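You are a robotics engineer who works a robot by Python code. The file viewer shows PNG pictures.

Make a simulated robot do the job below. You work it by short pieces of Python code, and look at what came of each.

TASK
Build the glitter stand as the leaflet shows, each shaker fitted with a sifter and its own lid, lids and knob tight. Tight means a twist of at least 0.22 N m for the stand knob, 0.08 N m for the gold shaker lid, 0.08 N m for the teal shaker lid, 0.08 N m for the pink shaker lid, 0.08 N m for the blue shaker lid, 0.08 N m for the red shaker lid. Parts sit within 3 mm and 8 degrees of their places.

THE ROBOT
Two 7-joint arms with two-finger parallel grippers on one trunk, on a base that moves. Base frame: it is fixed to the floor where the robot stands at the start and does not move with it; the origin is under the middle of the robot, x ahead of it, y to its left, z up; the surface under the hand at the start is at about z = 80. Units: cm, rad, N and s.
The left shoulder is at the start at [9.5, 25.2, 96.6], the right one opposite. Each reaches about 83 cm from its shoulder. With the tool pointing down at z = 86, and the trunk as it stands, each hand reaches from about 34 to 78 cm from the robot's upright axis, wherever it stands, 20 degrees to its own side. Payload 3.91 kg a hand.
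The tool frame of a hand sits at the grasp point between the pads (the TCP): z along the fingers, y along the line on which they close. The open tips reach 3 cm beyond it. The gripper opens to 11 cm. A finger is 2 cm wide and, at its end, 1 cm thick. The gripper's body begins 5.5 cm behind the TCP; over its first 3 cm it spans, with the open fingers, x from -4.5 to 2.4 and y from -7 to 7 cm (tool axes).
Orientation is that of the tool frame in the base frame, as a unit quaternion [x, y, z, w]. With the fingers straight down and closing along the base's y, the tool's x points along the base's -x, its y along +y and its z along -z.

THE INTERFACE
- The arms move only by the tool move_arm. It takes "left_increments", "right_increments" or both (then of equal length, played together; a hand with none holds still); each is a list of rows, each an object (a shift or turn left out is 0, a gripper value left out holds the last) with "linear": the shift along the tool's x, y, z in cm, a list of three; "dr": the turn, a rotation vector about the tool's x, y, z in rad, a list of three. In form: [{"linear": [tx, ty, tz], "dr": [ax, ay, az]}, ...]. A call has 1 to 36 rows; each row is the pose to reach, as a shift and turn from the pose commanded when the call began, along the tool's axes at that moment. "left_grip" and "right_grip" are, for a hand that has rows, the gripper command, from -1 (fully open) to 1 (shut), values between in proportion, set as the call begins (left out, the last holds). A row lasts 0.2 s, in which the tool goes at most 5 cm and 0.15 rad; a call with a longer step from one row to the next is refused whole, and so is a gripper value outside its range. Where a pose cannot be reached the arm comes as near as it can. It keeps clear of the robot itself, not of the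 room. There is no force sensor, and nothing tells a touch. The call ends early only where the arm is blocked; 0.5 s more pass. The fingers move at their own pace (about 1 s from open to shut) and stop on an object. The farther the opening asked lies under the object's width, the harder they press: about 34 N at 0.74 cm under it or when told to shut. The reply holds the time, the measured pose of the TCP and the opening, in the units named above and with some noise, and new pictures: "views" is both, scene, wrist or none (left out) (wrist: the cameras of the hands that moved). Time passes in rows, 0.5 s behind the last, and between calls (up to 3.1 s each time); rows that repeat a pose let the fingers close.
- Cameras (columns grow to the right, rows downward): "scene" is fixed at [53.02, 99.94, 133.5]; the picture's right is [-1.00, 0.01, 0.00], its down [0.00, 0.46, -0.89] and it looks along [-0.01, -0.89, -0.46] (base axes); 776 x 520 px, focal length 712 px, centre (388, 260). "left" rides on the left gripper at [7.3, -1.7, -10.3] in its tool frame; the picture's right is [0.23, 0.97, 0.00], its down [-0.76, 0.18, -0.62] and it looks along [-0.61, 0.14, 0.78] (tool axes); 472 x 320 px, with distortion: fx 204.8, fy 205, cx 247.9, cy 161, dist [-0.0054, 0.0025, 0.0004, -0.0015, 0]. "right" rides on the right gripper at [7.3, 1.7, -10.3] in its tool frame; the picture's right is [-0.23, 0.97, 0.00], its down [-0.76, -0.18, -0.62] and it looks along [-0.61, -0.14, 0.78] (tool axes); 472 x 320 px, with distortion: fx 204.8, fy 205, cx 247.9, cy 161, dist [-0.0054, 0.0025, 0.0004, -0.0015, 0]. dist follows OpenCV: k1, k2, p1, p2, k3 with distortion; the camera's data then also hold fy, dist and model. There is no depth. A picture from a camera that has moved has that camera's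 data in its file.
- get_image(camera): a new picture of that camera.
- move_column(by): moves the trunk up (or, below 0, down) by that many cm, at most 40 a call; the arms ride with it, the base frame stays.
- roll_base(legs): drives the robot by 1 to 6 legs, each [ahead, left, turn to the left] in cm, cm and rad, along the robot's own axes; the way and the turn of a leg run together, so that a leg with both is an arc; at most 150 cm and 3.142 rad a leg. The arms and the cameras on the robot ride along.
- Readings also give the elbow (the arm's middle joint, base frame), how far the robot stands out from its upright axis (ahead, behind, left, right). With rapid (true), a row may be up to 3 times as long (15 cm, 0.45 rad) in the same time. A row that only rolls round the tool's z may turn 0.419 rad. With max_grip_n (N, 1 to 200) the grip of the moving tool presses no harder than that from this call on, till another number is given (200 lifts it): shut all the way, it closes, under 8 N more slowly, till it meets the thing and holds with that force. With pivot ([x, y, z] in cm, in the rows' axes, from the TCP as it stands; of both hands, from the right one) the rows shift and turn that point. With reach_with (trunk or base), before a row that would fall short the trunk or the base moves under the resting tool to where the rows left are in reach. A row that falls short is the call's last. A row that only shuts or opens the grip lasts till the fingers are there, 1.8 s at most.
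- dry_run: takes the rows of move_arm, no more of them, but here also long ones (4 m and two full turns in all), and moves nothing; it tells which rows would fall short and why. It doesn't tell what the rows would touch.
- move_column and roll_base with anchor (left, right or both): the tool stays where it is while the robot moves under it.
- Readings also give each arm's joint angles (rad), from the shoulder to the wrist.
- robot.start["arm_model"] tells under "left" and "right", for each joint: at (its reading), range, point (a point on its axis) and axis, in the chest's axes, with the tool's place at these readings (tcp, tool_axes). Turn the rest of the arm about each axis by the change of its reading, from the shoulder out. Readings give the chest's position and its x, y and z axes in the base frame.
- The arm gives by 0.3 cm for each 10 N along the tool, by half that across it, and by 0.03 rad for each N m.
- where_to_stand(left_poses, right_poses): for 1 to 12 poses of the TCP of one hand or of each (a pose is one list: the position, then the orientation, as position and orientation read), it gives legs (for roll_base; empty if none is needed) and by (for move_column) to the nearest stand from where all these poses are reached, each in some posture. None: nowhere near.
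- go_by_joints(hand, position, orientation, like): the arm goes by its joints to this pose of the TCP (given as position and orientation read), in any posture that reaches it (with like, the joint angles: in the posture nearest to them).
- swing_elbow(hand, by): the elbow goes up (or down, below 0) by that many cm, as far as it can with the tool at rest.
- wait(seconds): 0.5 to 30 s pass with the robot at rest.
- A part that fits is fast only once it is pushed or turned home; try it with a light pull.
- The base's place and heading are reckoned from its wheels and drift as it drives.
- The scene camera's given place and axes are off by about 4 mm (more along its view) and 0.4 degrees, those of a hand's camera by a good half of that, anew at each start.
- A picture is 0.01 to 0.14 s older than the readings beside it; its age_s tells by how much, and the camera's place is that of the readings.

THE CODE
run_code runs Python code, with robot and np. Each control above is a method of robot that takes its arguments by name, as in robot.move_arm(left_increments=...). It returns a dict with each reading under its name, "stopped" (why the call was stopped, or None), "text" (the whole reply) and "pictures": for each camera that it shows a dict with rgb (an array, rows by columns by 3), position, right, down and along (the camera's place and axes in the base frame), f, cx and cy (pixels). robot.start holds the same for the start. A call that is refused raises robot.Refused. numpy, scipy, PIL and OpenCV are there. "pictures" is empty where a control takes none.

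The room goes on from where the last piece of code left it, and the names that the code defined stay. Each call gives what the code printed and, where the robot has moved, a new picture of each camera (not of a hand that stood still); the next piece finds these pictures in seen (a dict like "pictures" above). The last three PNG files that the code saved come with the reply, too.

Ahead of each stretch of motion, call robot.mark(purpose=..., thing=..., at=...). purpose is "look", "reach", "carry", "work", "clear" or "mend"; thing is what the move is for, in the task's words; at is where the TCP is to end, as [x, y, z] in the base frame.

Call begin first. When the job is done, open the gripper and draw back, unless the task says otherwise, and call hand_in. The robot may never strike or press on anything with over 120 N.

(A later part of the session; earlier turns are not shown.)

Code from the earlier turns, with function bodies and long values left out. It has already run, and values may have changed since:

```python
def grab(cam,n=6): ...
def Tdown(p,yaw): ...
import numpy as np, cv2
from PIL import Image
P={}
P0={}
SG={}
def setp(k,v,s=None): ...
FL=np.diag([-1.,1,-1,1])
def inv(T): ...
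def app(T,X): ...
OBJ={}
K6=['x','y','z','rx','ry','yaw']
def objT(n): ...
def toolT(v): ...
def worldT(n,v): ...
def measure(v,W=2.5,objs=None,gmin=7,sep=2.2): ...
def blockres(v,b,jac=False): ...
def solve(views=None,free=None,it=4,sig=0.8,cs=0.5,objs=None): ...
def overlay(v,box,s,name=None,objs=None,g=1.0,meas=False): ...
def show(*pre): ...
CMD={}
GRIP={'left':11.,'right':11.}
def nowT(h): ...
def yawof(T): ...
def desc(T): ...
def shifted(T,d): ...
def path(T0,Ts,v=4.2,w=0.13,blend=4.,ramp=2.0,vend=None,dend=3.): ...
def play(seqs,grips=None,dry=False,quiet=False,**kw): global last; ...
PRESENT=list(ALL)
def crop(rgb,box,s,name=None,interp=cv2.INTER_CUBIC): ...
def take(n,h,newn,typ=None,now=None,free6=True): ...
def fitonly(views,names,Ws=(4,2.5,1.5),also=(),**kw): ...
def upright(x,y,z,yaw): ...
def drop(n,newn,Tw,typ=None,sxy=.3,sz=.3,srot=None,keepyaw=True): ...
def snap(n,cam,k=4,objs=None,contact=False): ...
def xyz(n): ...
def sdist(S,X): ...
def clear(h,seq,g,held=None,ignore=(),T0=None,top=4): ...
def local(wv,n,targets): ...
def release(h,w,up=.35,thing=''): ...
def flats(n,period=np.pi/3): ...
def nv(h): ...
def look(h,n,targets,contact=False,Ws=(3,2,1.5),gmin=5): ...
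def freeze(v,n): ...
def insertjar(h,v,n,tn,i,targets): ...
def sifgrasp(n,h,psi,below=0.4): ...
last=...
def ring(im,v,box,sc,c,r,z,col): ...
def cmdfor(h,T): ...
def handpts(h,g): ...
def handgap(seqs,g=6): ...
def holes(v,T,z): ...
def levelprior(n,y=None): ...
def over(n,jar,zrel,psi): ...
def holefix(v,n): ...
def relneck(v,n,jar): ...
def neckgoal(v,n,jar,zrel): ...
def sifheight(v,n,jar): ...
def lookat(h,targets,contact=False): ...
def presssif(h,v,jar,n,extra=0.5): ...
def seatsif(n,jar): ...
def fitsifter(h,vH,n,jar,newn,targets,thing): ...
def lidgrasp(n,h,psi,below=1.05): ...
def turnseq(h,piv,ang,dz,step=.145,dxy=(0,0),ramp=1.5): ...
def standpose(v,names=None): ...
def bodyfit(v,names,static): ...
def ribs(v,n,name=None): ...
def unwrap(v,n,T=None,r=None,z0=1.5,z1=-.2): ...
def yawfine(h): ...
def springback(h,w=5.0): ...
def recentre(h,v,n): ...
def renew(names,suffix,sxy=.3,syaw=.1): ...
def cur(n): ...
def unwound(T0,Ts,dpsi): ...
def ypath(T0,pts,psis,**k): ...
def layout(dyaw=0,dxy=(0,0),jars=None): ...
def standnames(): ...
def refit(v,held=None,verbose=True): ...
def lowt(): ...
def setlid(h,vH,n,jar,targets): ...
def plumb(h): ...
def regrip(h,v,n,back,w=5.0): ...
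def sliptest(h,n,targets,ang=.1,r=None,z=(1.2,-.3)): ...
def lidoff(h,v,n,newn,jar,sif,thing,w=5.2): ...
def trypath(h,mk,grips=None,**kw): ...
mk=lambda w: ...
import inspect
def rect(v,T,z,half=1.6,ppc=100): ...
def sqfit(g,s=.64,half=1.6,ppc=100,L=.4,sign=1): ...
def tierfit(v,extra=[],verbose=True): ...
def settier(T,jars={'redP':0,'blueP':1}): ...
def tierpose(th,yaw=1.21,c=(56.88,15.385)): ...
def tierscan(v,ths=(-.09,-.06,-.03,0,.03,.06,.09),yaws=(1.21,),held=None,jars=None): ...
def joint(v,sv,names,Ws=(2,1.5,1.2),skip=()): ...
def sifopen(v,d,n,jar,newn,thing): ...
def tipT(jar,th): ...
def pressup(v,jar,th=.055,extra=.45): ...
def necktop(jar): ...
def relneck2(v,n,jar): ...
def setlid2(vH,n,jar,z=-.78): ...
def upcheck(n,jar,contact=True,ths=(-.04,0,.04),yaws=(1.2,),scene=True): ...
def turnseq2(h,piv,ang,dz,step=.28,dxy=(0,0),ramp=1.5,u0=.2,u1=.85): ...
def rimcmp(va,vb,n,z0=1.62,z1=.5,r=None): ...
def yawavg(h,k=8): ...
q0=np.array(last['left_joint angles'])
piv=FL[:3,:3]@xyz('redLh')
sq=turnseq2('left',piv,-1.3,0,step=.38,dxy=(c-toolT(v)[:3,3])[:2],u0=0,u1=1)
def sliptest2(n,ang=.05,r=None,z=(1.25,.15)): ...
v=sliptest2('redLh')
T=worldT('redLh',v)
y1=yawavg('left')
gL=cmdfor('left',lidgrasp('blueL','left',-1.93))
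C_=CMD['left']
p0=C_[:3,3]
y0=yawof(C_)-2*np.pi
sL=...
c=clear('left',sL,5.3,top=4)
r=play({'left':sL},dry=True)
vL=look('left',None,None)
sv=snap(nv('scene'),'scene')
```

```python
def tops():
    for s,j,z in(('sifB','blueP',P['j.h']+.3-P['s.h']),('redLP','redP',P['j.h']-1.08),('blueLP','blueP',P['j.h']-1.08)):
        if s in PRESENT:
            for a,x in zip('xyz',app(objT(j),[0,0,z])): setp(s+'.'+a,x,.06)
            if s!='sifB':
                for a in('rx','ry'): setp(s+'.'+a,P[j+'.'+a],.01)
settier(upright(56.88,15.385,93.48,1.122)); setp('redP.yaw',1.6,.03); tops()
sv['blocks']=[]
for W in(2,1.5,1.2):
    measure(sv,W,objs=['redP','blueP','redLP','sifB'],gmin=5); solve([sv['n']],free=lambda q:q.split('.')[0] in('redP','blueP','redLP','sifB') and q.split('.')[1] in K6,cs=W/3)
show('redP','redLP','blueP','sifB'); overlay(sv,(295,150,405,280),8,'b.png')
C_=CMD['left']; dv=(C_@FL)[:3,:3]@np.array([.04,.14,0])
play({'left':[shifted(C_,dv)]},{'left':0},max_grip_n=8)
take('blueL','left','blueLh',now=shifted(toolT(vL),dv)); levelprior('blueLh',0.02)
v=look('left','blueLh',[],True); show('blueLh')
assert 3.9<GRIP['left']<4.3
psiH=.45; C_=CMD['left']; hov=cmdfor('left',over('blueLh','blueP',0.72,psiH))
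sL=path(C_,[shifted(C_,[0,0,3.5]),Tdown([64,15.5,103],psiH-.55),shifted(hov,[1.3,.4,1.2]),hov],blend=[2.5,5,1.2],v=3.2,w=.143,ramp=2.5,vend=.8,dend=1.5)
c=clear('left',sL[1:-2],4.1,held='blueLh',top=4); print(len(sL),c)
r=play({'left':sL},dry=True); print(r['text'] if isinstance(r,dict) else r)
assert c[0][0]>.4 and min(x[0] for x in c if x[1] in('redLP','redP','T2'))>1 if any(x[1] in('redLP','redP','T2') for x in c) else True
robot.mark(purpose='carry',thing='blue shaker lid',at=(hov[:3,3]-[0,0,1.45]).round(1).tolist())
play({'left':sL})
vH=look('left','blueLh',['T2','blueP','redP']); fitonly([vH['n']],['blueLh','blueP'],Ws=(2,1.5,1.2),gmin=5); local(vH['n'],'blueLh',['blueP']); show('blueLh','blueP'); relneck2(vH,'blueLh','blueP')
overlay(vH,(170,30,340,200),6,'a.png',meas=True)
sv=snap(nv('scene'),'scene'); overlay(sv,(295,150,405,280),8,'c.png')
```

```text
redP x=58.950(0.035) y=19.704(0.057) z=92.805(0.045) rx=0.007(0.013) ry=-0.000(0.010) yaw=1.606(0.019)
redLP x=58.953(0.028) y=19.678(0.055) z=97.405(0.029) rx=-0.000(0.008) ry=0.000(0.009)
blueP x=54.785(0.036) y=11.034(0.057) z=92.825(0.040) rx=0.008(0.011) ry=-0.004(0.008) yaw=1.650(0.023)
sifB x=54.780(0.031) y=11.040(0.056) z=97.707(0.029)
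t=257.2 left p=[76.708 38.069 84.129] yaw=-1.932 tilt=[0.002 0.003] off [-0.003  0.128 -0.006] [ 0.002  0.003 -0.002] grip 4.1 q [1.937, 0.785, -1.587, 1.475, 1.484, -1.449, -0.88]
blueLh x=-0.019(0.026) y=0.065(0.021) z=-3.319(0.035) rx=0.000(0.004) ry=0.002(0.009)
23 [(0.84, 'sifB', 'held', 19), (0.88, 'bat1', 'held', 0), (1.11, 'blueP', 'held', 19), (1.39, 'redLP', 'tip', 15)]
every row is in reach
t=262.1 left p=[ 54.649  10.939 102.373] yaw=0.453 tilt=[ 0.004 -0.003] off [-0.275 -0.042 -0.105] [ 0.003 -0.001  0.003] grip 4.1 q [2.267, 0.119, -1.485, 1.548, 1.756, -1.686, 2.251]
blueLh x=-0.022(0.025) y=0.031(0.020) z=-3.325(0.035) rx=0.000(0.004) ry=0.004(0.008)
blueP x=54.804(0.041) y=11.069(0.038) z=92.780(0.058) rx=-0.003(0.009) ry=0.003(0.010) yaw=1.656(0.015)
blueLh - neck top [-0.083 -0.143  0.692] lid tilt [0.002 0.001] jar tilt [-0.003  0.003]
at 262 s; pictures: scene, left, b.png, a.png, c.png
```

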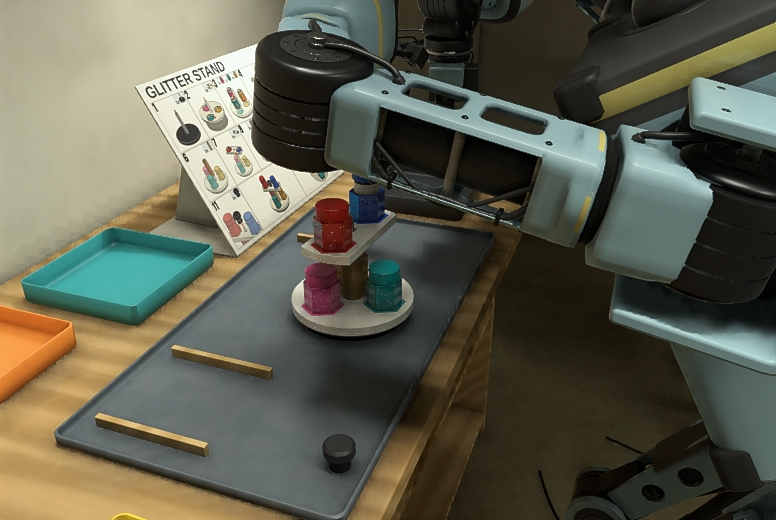

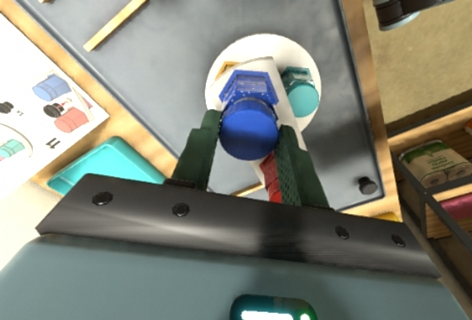

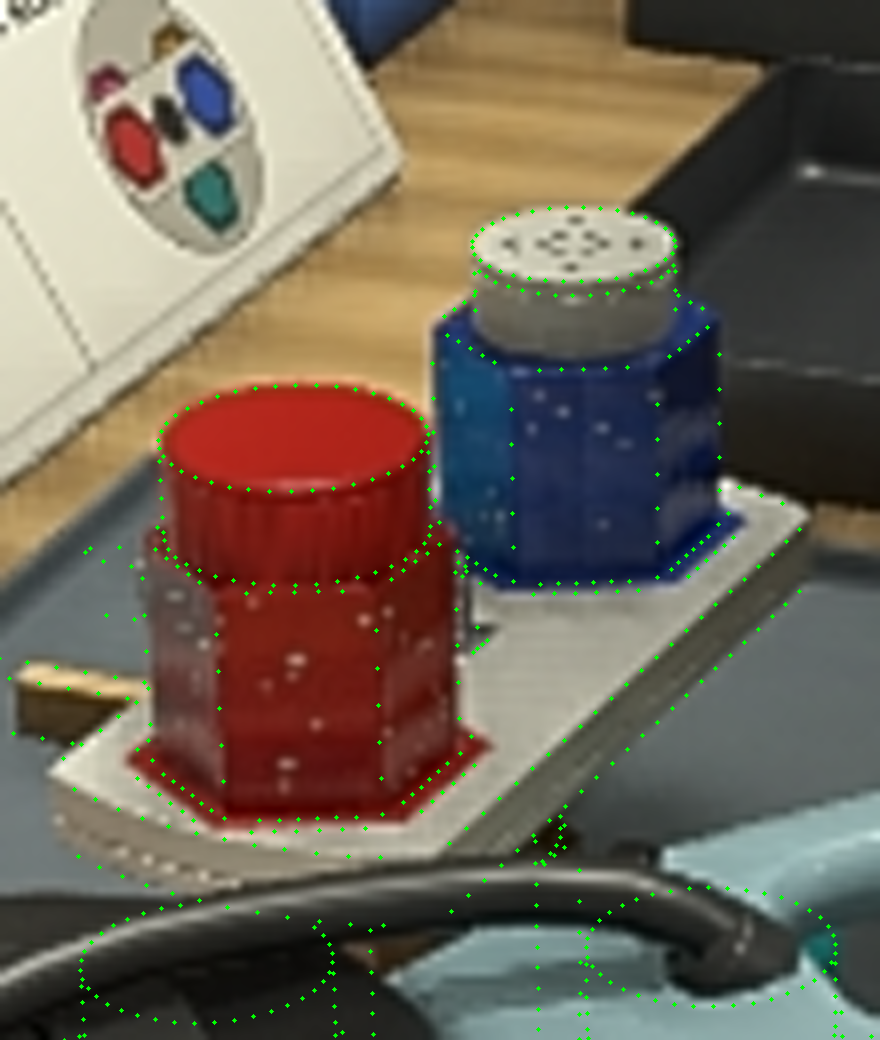

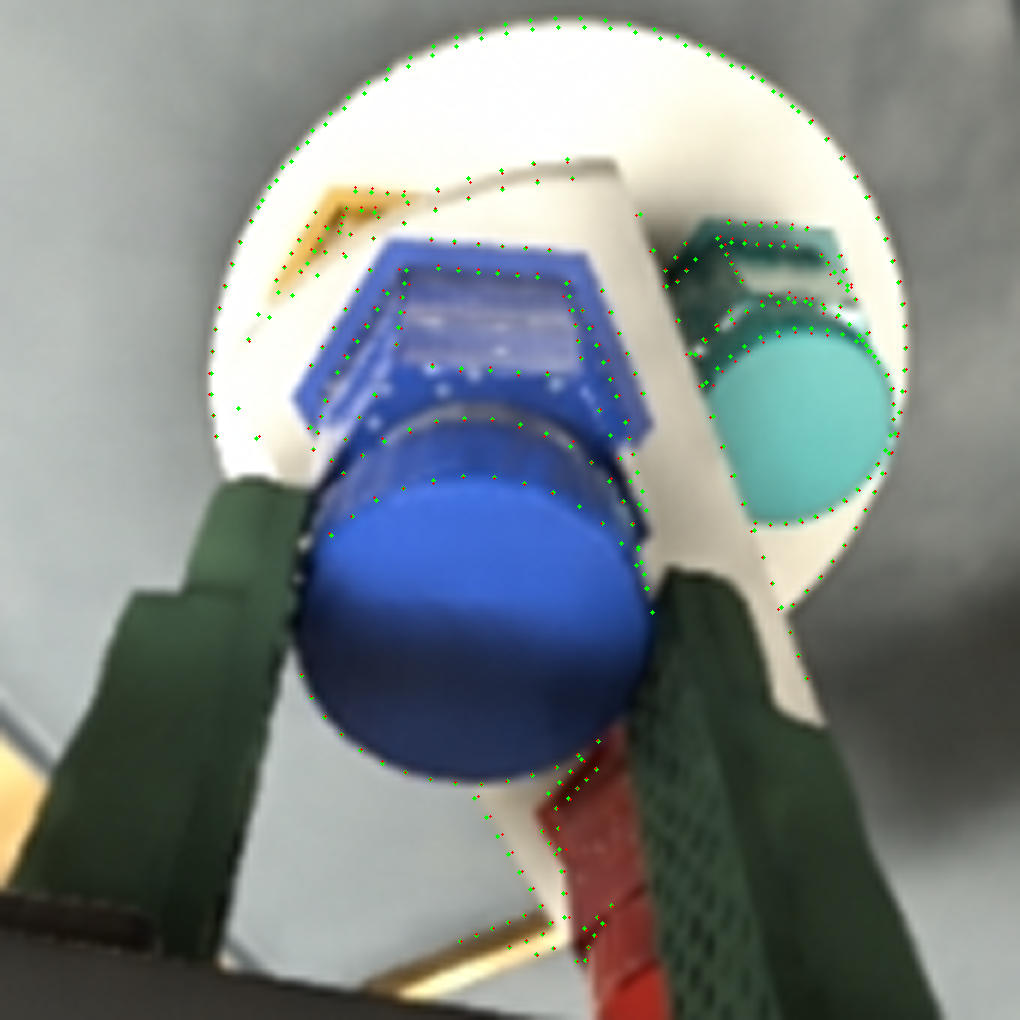

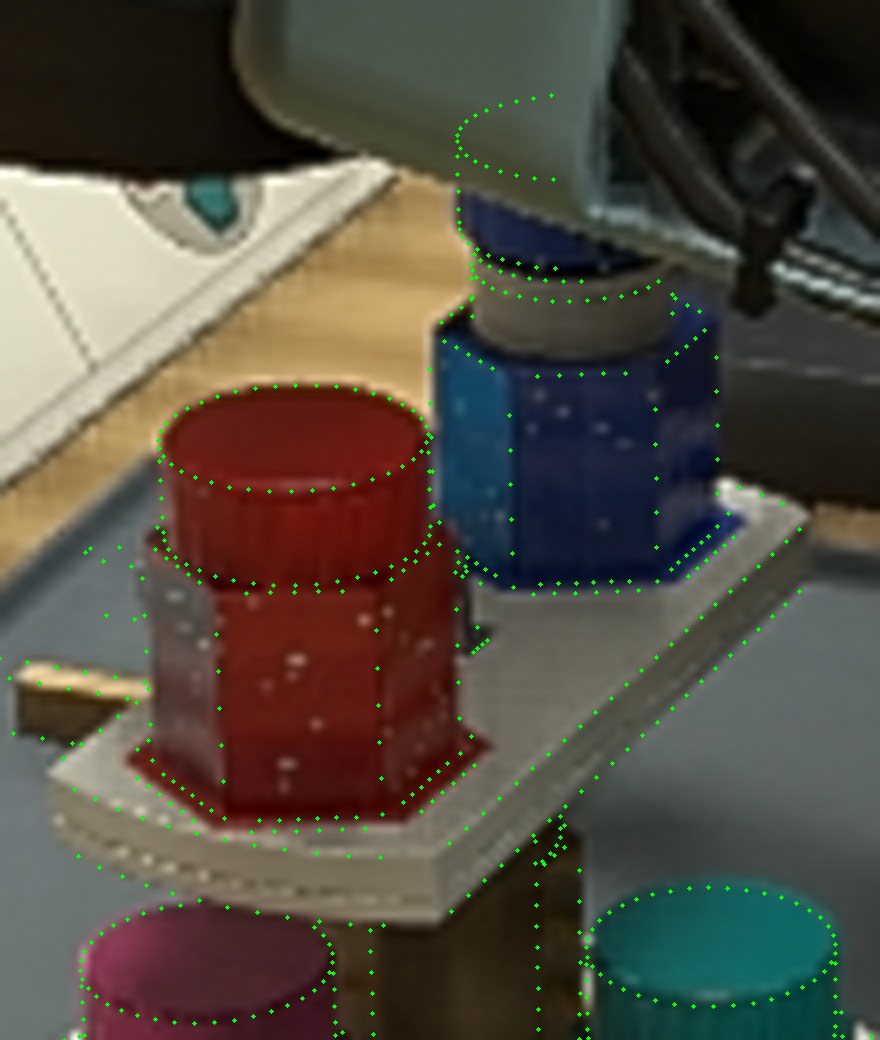

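```python
def upcheck(n,jar,contact=True,ths=(-.04,0,.04),yaws=(1.122,),box=(170,30,340,200),usescene=True):
    v=look('left',n,[],contact); tierscan(v,ths=ths,yaws=yaws); tops()
    sv=snap(nv('scene'),'scene',k=6); v['blocks']=[]
    joint(v,sv,['T2','redP','blueP'],skip=() if usescene else ('T2','redP','blueP')); T=objT('T2'); print('T2',T[:3,3].round(3),'yaw %.3f dip to red %.3f side %.3f'%(P['T2.yaw'],-T[2,0],-T[2,1]),'jar yaw - pocket %.3f'%(P[jar+'.yaw']-P['T2.yaw']-np.pi/6))
    tops(); show(n); d=relneck2(v,n,jar); overlay(v,box,6,'a.png'); overlay(sv,(295,150,405,280),8,'c.png'); return v,sv,d
setlid2(vH,'blueLh','blueP',z=-.78); SG['blueLh.z']=.06
v,sv,d=upcheck('blueLh','blueP')
```

```text
t=263.6 left p=[ 54.919  11.071 101.071] yaw=0.451 tilt=[ 0.004 -0.004] off [-0.086 -0.06   0.064] [ 0.005 -0.001  0.001] grip 4.1 q [2.246, 0.127, -1.497, 1.564, 1.735, -1.67, 2.255]
start (0, 1.122) score 41 T2 [56.887 15.385 93.457] yaw 1.132 dip to red -0.008 side -0.000
T2 [56.88  15.372 93.499] yaw 1.133 dip to red -0.012 side -0.001 jar yaw - pocket -0.001
blueLh x=-0.141(0.037) y=0.014(0.025) z=-3.328(0.049) rx=0.000(0.004) ry=0.001(0.010)
blueLh - neck top [ 0.033  0.021 -0.631] lid tilt [ 0.004 -0.004] jar tilt [ 0.007 -0.009]
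at 264 s; pictures: scene, left, a.png, c.png
```

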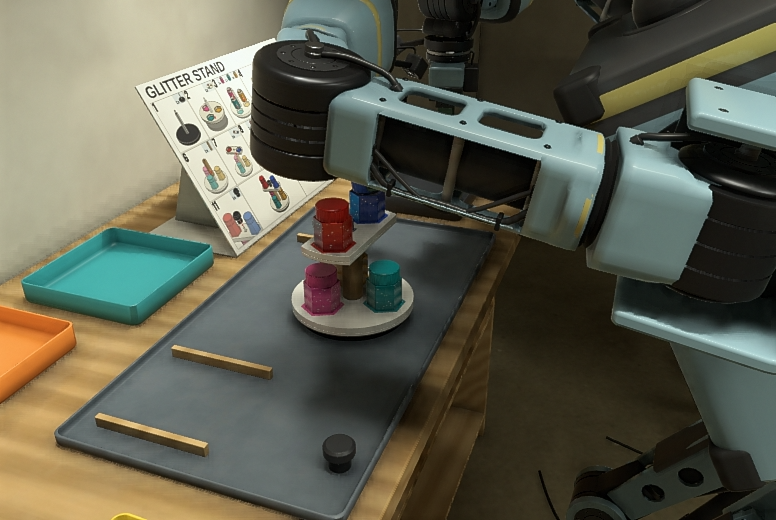

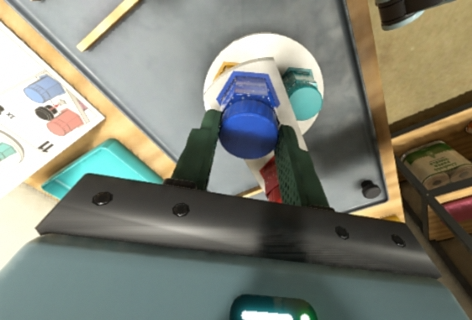

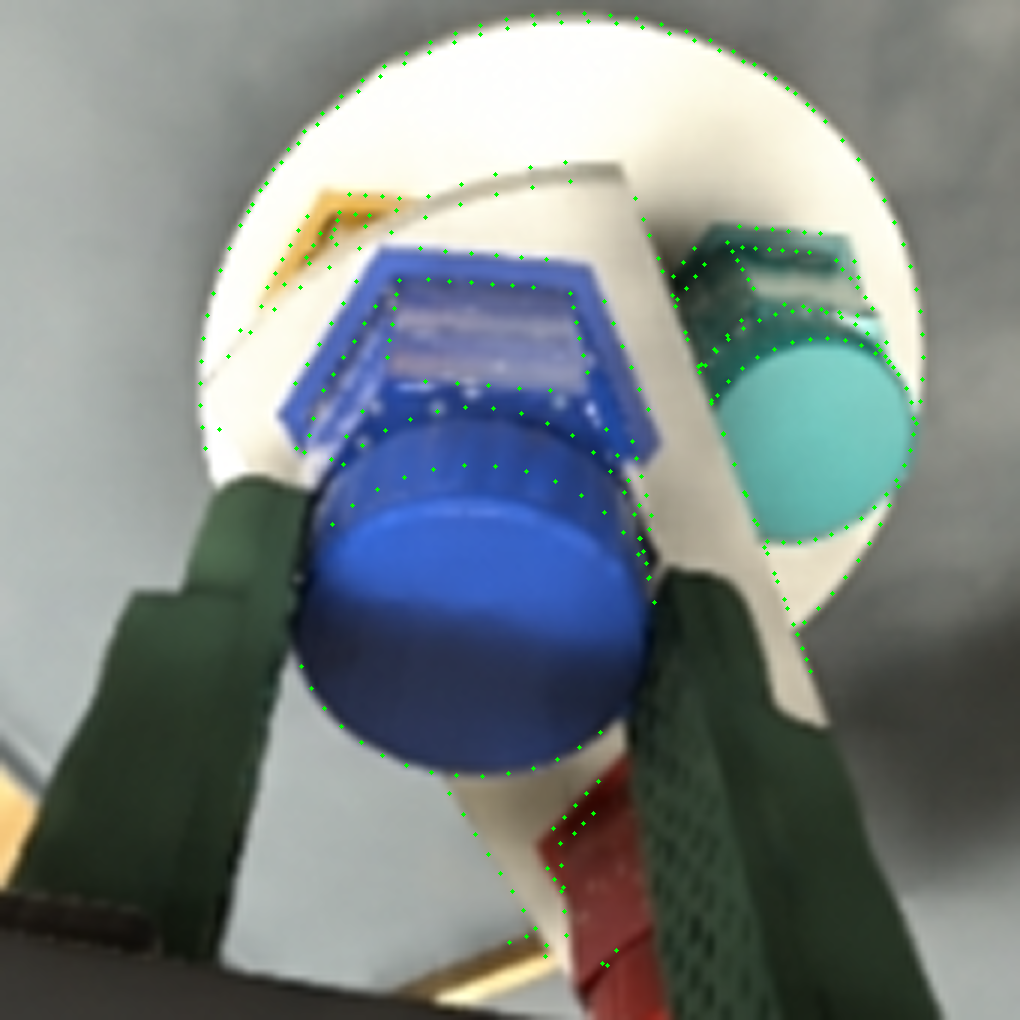

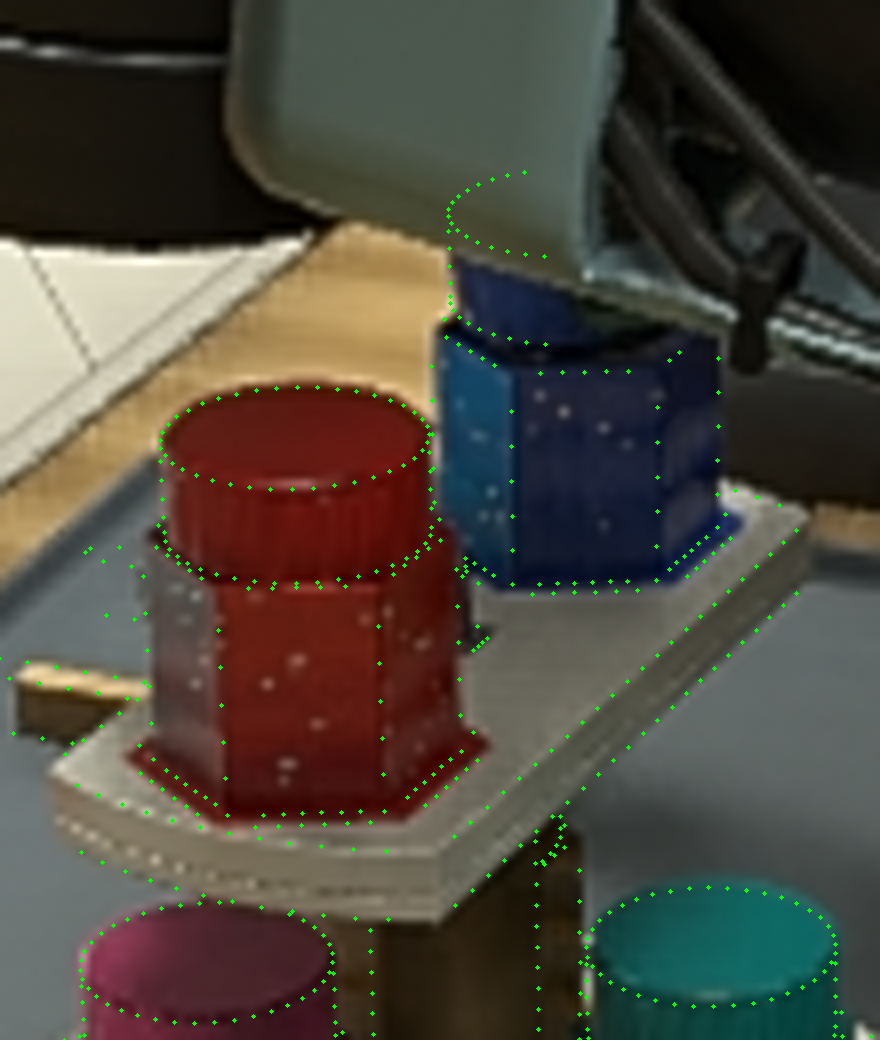

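```python
def lidfree(v,n,rys=(0,.08,.16,-.08,-.16)):
    best=None; p0={k:P[n+'.'+k] for k in K6}
    for ry in rys:
        for k in K6: P[n+'.'+k]=p0[k]
        setp(n+'.ry',ry,.2); setp(n+'.rx',0,.02); setp(n+'.x',-.02-ry*.9,.2); setp(n+'.z',-3.32,.08); v['blocks']=[]
        for W in(3,2,1.5,1.2):
            measure(v,W,objs=[n],gmin=4); solve([v['n']],free=lambda q:q.startswith(n+'.') and q.split('.')[1] in K6,cs=W/3)
        b=[b for b in v['blocks'] if b['n']==n][0]; r=blockres(v,b); sc=(b['w']*np.exp(-(r/.35)**2)).sum(); print(ry,round(sc,1),end=': '); show(n)
        if best is None or sc>best[0]: best=(sc,{k:P[n+'.'+k] for k in K6})
    for k in K6: P[n+'.'+k]=best[1][k]; P0[n+'.'+k]=best[1][k]
lidfree(v,'blueLh'); relneck2(v,'blueLh','blueP')
v['img']=grab('left',12)['f32']
overlay(v,(205,70,295,170),10,'a.png',g=.7); crop(np.clip(255*(v['img']/255)**.7,0,255).astype(np.uint8),(205,70,295,170),10,'b.png')
overlay(sv,(340,170,395,215),18,'c.png',g=.6)
```

```text
0 33.0: blueLh x=-0.120(0.039) y=0.036(0.025) z=-3.344(0.057) rx=0.005(0.013) ry=0.144(0.012)
0.08 32.8: blueLh x=-0.124(0.040) y=0.035(0.025) z=-3.339(0.057) rx=0.005(0.013) ry=0.145(0.012)
0.16 32.8: blueLh x=-0.127(0.040) y=0.035(0.025) z=-3.335(0.057) rx=0.004(0.013) ry=0.145(0.012)
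-0.08 31.9: blueLh x=-0.116(0.040) y=0.037(0.025) z=-3.348(0.057) rx=0.005(0.014) ry=0.142(0.012)
-0.16 8.2: blueLh x=0.106(0.048) y=-0.010(0.029) z=-3.344(0.063) rx=0.003(0.018) ry=-0.262(0.038)
blueLh - neck top [ 0.041  0.049 -0.647] lid tilt [-0.054  0.126] jar tilt [ 0.007 -0.009]
at 264 s; pictures: a.png, b.png, c.png
```

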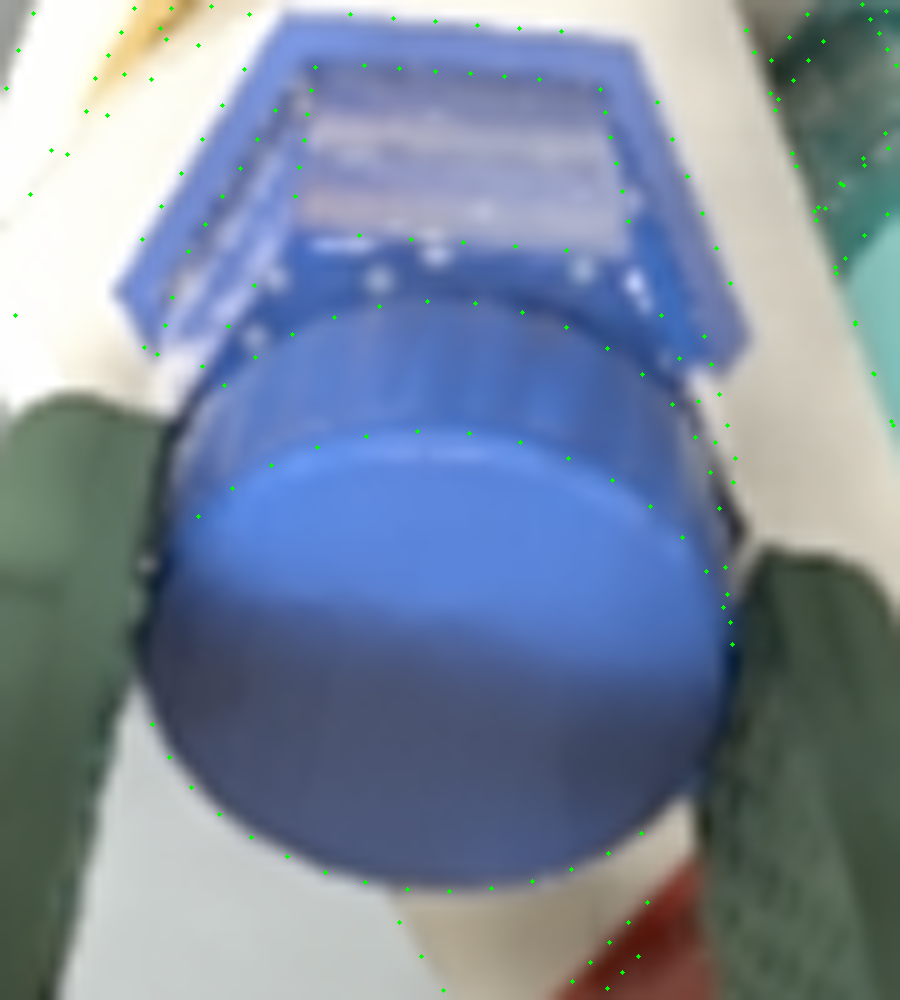

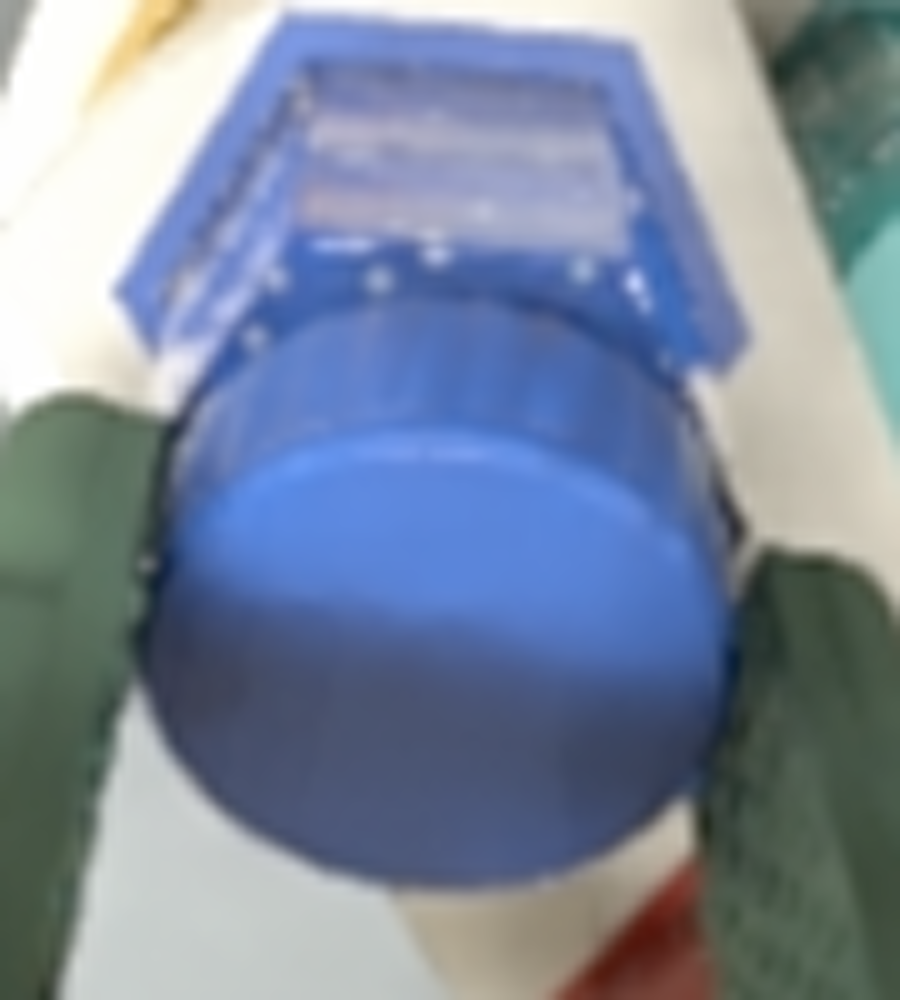

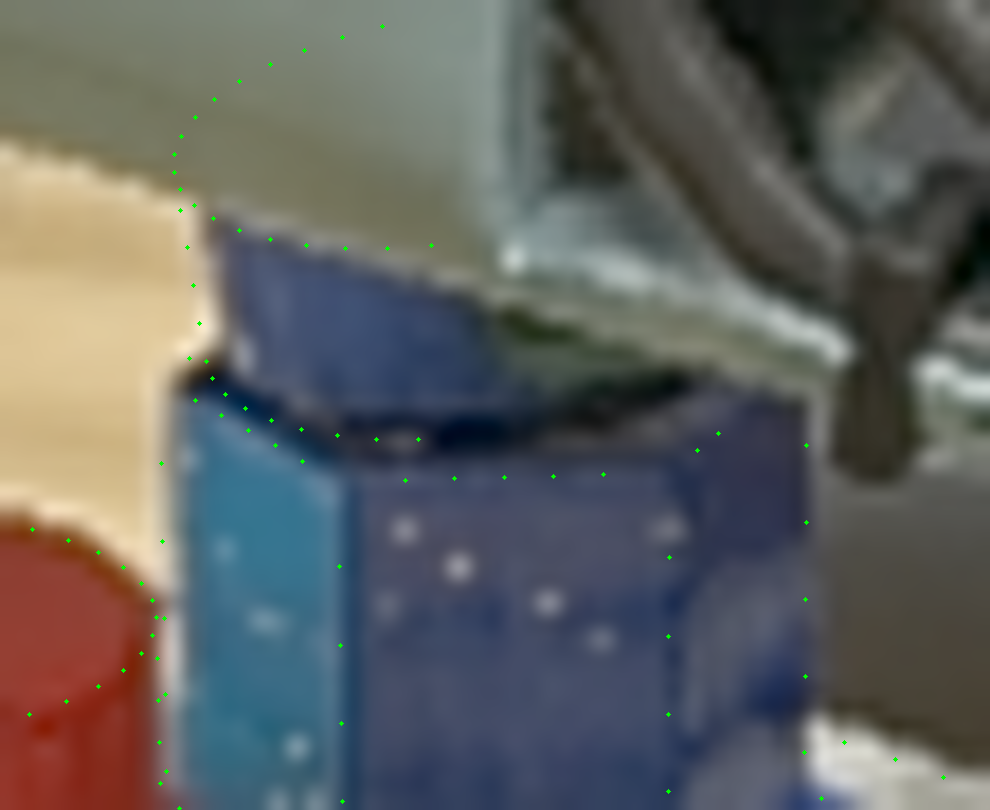

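```python
robot.mark(purpose='mend',thing='blue shaker lid (let it settle level)',at=CMD['left'][:3,3].round(1).tolist())
play({'left':[CMD['left']]},{'left':5.0})
v=look('left',None,None); lidfree(v,'blueLh',rys=(0,.14)); relneck2(v,'blueLh','blueP')
overlay(v,(195,60,305,180),8,'a.png',g=.7)
sv=snap(nv('scene'),'scene',k=6); crop(sv['p']['rgb'],(340,170,395,215),18,'c.png')
```

```text
t=264.2 left p=[ 54.859  11.079 100.896] yaw=0.451 tilt=[ 0.003 -0.006] off [-0.146 -0.052 -0.11 ] [ 0.004 -0.003  0.001] grip 5.01 q [2.244, 0.129, -1.499, 1.566, 1.731, -1.669, 2.257]
0 30.7: blueLh x=-0.129(0.041) y=0.036(0.021) z=-3.307(0.051) rx=0.002(0.015) ry=0.024(0.016)
0.14 29.2: blueLh x=-0.135(0.041) y=0.037(0.021) z=-3.303(0.052) rx=-0.001(0.015) ry=0.035(0.016)
blueLh - neck top [ 0.018  0.044 -0.775] lid tilt [-0.005  0.017] jar tilt [ 0.007 -0.009]
at 264 s; pictures: scene, left, a.png, c.png
```

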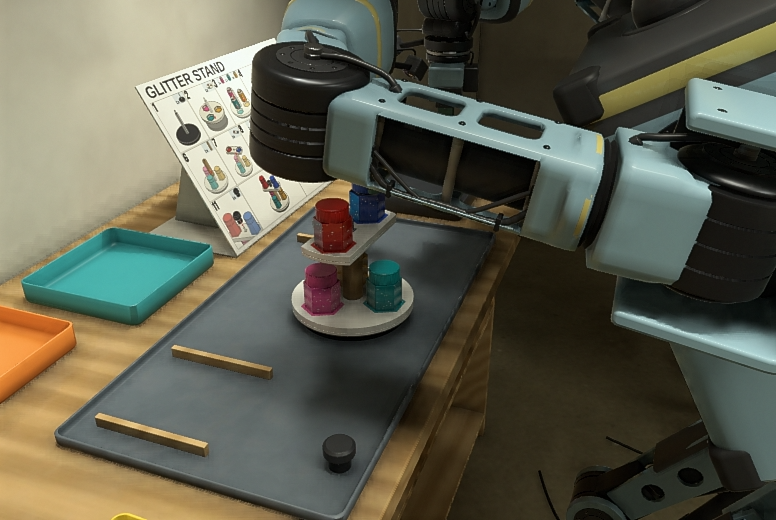

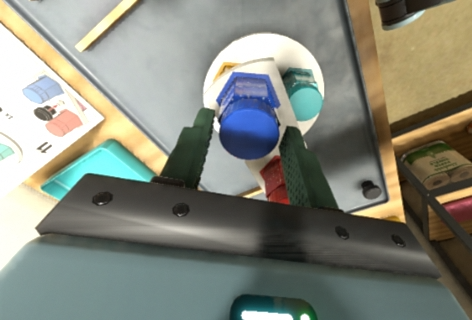

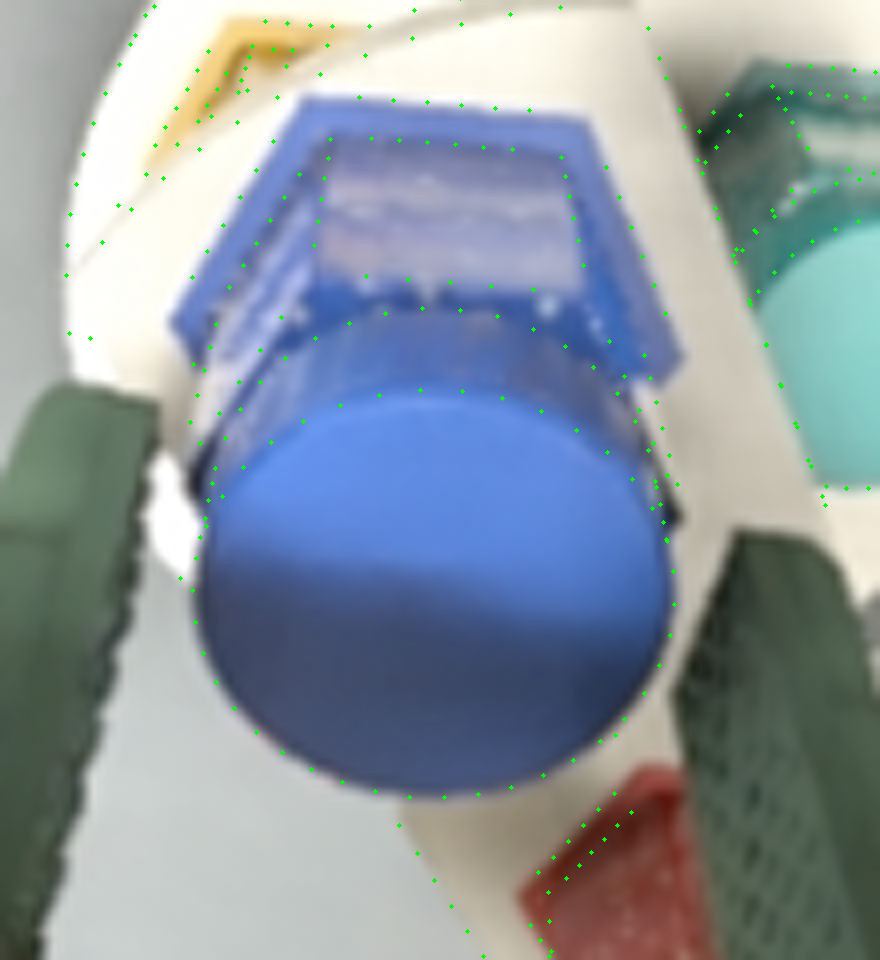

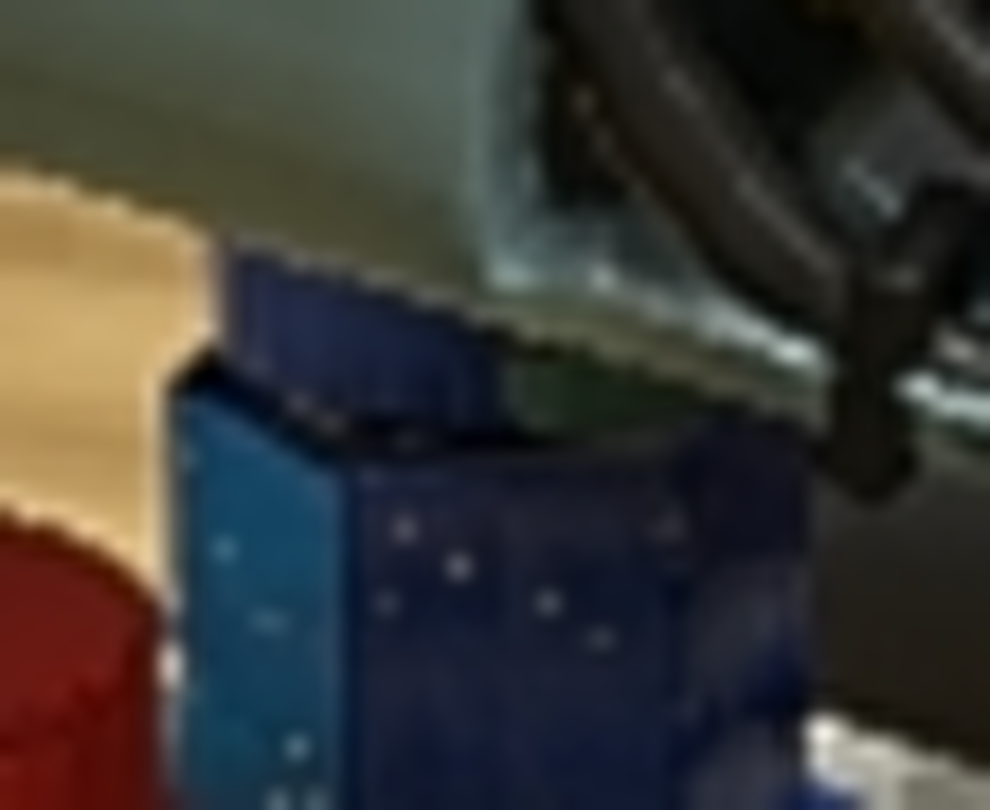

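```python
C_=CMD['left']; dv=(C_@FL)[:3,:3]@np.array([-.12,.02,0])
robot.mark(purpose='work',thing='blue shaker lid (screw tight)',at=(C_[:3,3]-[0,0,.3]).round(1).tolist())
play({'left':[shifted(C_,dv)]},{'left':0},max_grip_n=8)
v=look('left',None,None,True); lidfree(v,'blueLh',rys=(0,)); relneck2(v,'blueLh','blueP')
assert abs(P['blueLh.ry'])<.05 and 3.9<GRIP['left']<4.3
levelprior('blueLh',.02); setp('blueLh.x',P['blueLh.x']+.02,.1); fitonly([v['n']],['blueLh'],Ws=(2,1.5),gmin=5); show('blueLh')
sL=turnseq2('left',FL[:3,:3]@xyz('blueLh'),5.05,.26); print(len(sL),clear('left',sL,4.1,ignore=('blueP','sifB'),top=3))
play({'left':sL})
v,sv,d=upcheck('blueLh','blueP',ths=(-.03,0,.03),usescene=False)
```

```text
t=265.1 left p=[ 54.804  11.193 101.084] yaw=0.452 tilt=[ 0.003 -0.005] off [-0.085  0.096  0.078] [ 0.004 -0.002  0.002] grip 4.15 q [2.244, 0.127, -1.499, 1.569, 1.731, -1.669, 2.262]
0 24.9: blueLh x=0.008(0.043) y=0.016(0.025) z=-3.328(0.057) rx=0.008(0.015) ry=0.032(0.015)
blueLh - neck top [ 0.028  0.08  -0.743] lid tilt [-0.004  0.027] jar tilt [ 0.007 -0.009]
blueLh x=0.030(0.026) y=0.018(0.020) z=-3.339(0.034) rx=0.000(0.004) ry=0.005(0.009)
20 [(3.4, 'base_b', 'tip', 16), (3.82, 'redP', 'tip', 14), (4.03, 'redLP', 'fing', 14)]
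t=269.5 left p=[ 54.771  10.978 100.742] yaw=1.676 tilt=[-0.    -0.003] off [-0.16  -0.109 -0.005] [-0.002 -0.001 -0.007] grip 4.11 q [2.169, 0.12, -1.41, 1.571, 1.658, -1.744, -2.787]
start (0, 1.122) score 46 T2 [56.886 15.403 93.483] yaw 1.123 dip to red -0.005 side 0.001
T2 [56.891 15.41  93.483] yaw 1.123 dip to red -0.005 side 0.002 jar yaw - pocket -0.015
blueLh x=0.042(0.029) y=0.016(0.022) z=-3.331(0.036) rx=-0.000(0.004) ry=0.004(0.009)
blueLh - neck top [ 0.027  0.08  -0.98 ] lid tilt [-0.003 -0.004] jar tilt [-0.004 -0.007]
at 269 s; pictures: scene, left, a.png, c.png
```

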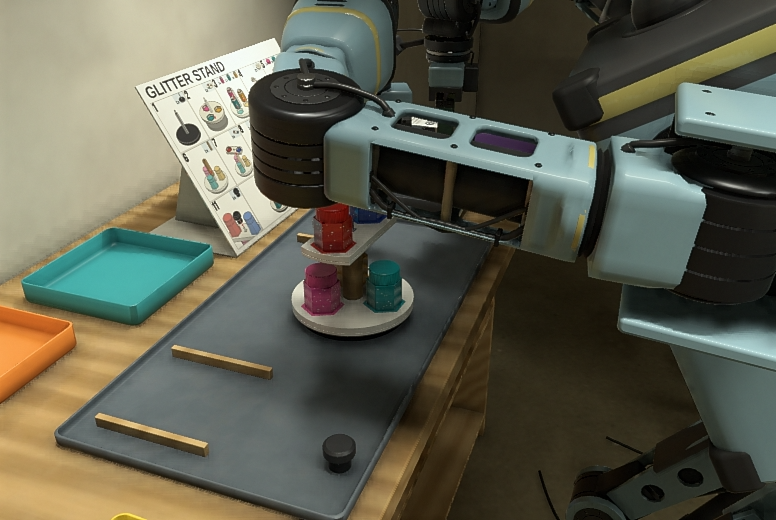

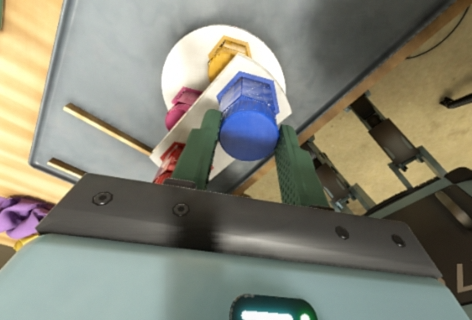

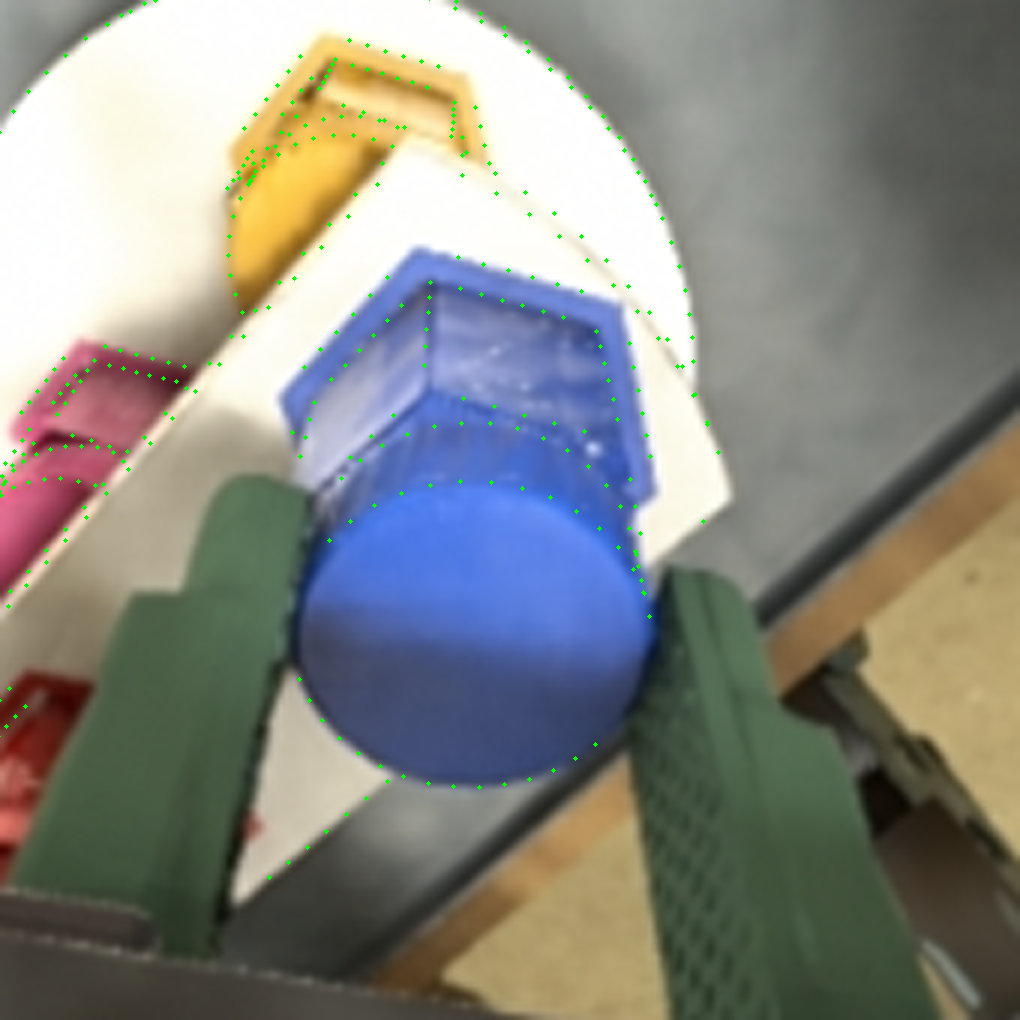

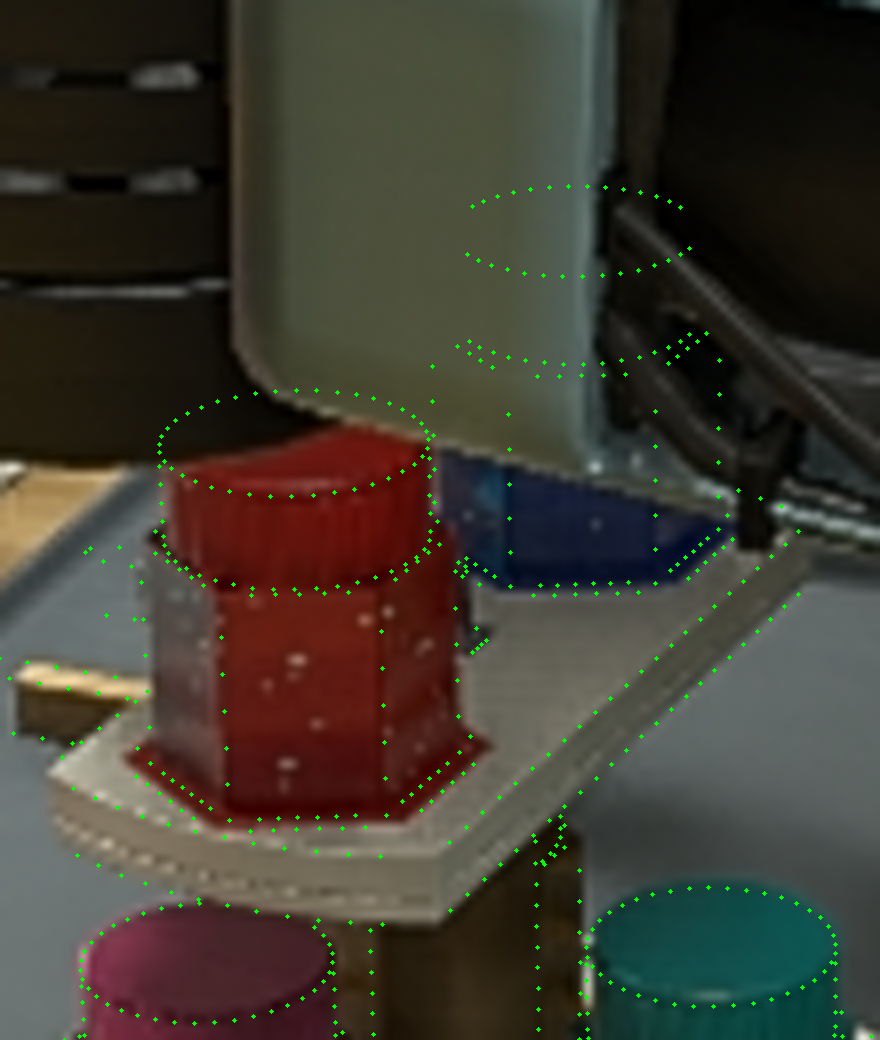

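```python
def regrip2(n,back,w=5.1,N=8):
    h='left'; play({h:[CMD[h]]},{h:w},quiet=True)
    if GRIP[h]<w-.4: play({h:[CMD[h]]},{h:w},quiet=True)
    v=look(h,None,None); lidfree(v,n,rys=(0,)); piv=FL[:3,:3]@xyz(n); c=app(toolT(v),piv)
    play({h:turnseq2(h,piv,-back,0,step=.38,dxy=(0,0))}); play({h:[CMD[h]]},{h:0},max_grip_n=N)
regrip2('blueLh',2.9)
levelprior('blueLh',.02); setp('blueLh.x',0,.15); v=look('left','blueLh',['T2'],True); show('blueLh')
play({'left':turnseq2('left',FL[:3,:3]@xyz('blueLh'),2.55,.09,step=.24)})
v=sliptest2('blueLh')
tierscan(v,ths=(-.03,0,.03),yaws=(1.12,)); tops(); SG['blueP.yaw']=.1; fitonly([v['n']],['blueP','blueLh'],Ws=(2,1.5,1.2),gmin=5); show('blueP','blueLh'); relneck2(v,'blueLh','blueP')
overlay(v,(130,20,340,200),5,'a.png')
```

```text
0 26.0: blueLh x=-0.076(0.040) y=-0.013(0.022) z=-3.278(0.053) rx=0.005(0.016) ry=0.014(0.016)
t=272.4 left p=[ 54.845  10.876 100.676] yaw=-1.700 tilt=[-0.004  0.001] off [-0.124 -0.073 -0.071] [-0.002 -0.002 -0.   ] grip 5.12 q [2.255, 0.127, -1.515, 1.566, 1.744, -1.646, 0.105]
t=273.3 left p=[ 54.842  10.874 100.677] yaw=-1.699 tilt=[-0.004  0.001] off [-0.128 -0.074 -0.069] [-0.002 -0.002  0.001] grip 4.03 q [2.255, 0.127, -1.515, 1.566, 1.744, -1.646, 0.105]
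blueLh x=-0.164(0.024) y=0.018(0.022) z=-3.280(0.034) rx=-0.000(0.004) ry=-0.001(0.009)
t=276.4 left p=[ 54.873  11.232 100.682] yaw=2.035 tilt=[ 0.003 -0.006] off [-0.066 -0.017  0.026] [ 0.001 -0.005  0.002] grip 4.04 q [2.18, 0.126, -1.421, 1.576, 1.667, -1.737, -2.428]
t=277.1 left p=[ 54.888  11.239 100.678] yaw=1.992 tilt=[ 0.002 -0.004] off [-0.057 -0.012  0.022] [-0.001 -0.002  0.009] grip 4.08 q [2.176, 0.126, -1.417, 1.574, 1.665, -1.738, -2.473]
hand turned 0.043; ribs moved against the hand by 0.040; yaw off 0.0091
[-0.31 -0.4  -0.49 -0.55 -0.59 -0.59 -0.55 -0.48 -0.36 -0.21 -0.01  0.2   0.44  0.66  0.84  0.96  1.    0.95  0.83  0.64  0.42  0.2  -0.01 -0.18 -0.31 -0.4
 -0.45 -0.48 -0.49 -0.48 -0.46 -0.43]
start (0.03, 1.12) score 70 T2 [56.891 15.419 93.522] yaw 1.122 dip to red 0.006 side 0.005
blueP x=54.806(0.039) y=11.077(0.043) z=92.848(0.057) rx=-0.010(0.009) ry=0.001(0.009) yaw=1.619(0.015)
blueLh x=-0.098(0.026) y=0.044(0.021) z=-3.270(0.035) rx=0.000(0.004) ry=-0.001(0.009)
blueLh - neck top [ 0.009  0.068 -1.073] lid tilt [ 0.003 -0.003] jar tilt [-0.01   0.001]
at 277 s; pictures: scene, left, b.png, a.png
```

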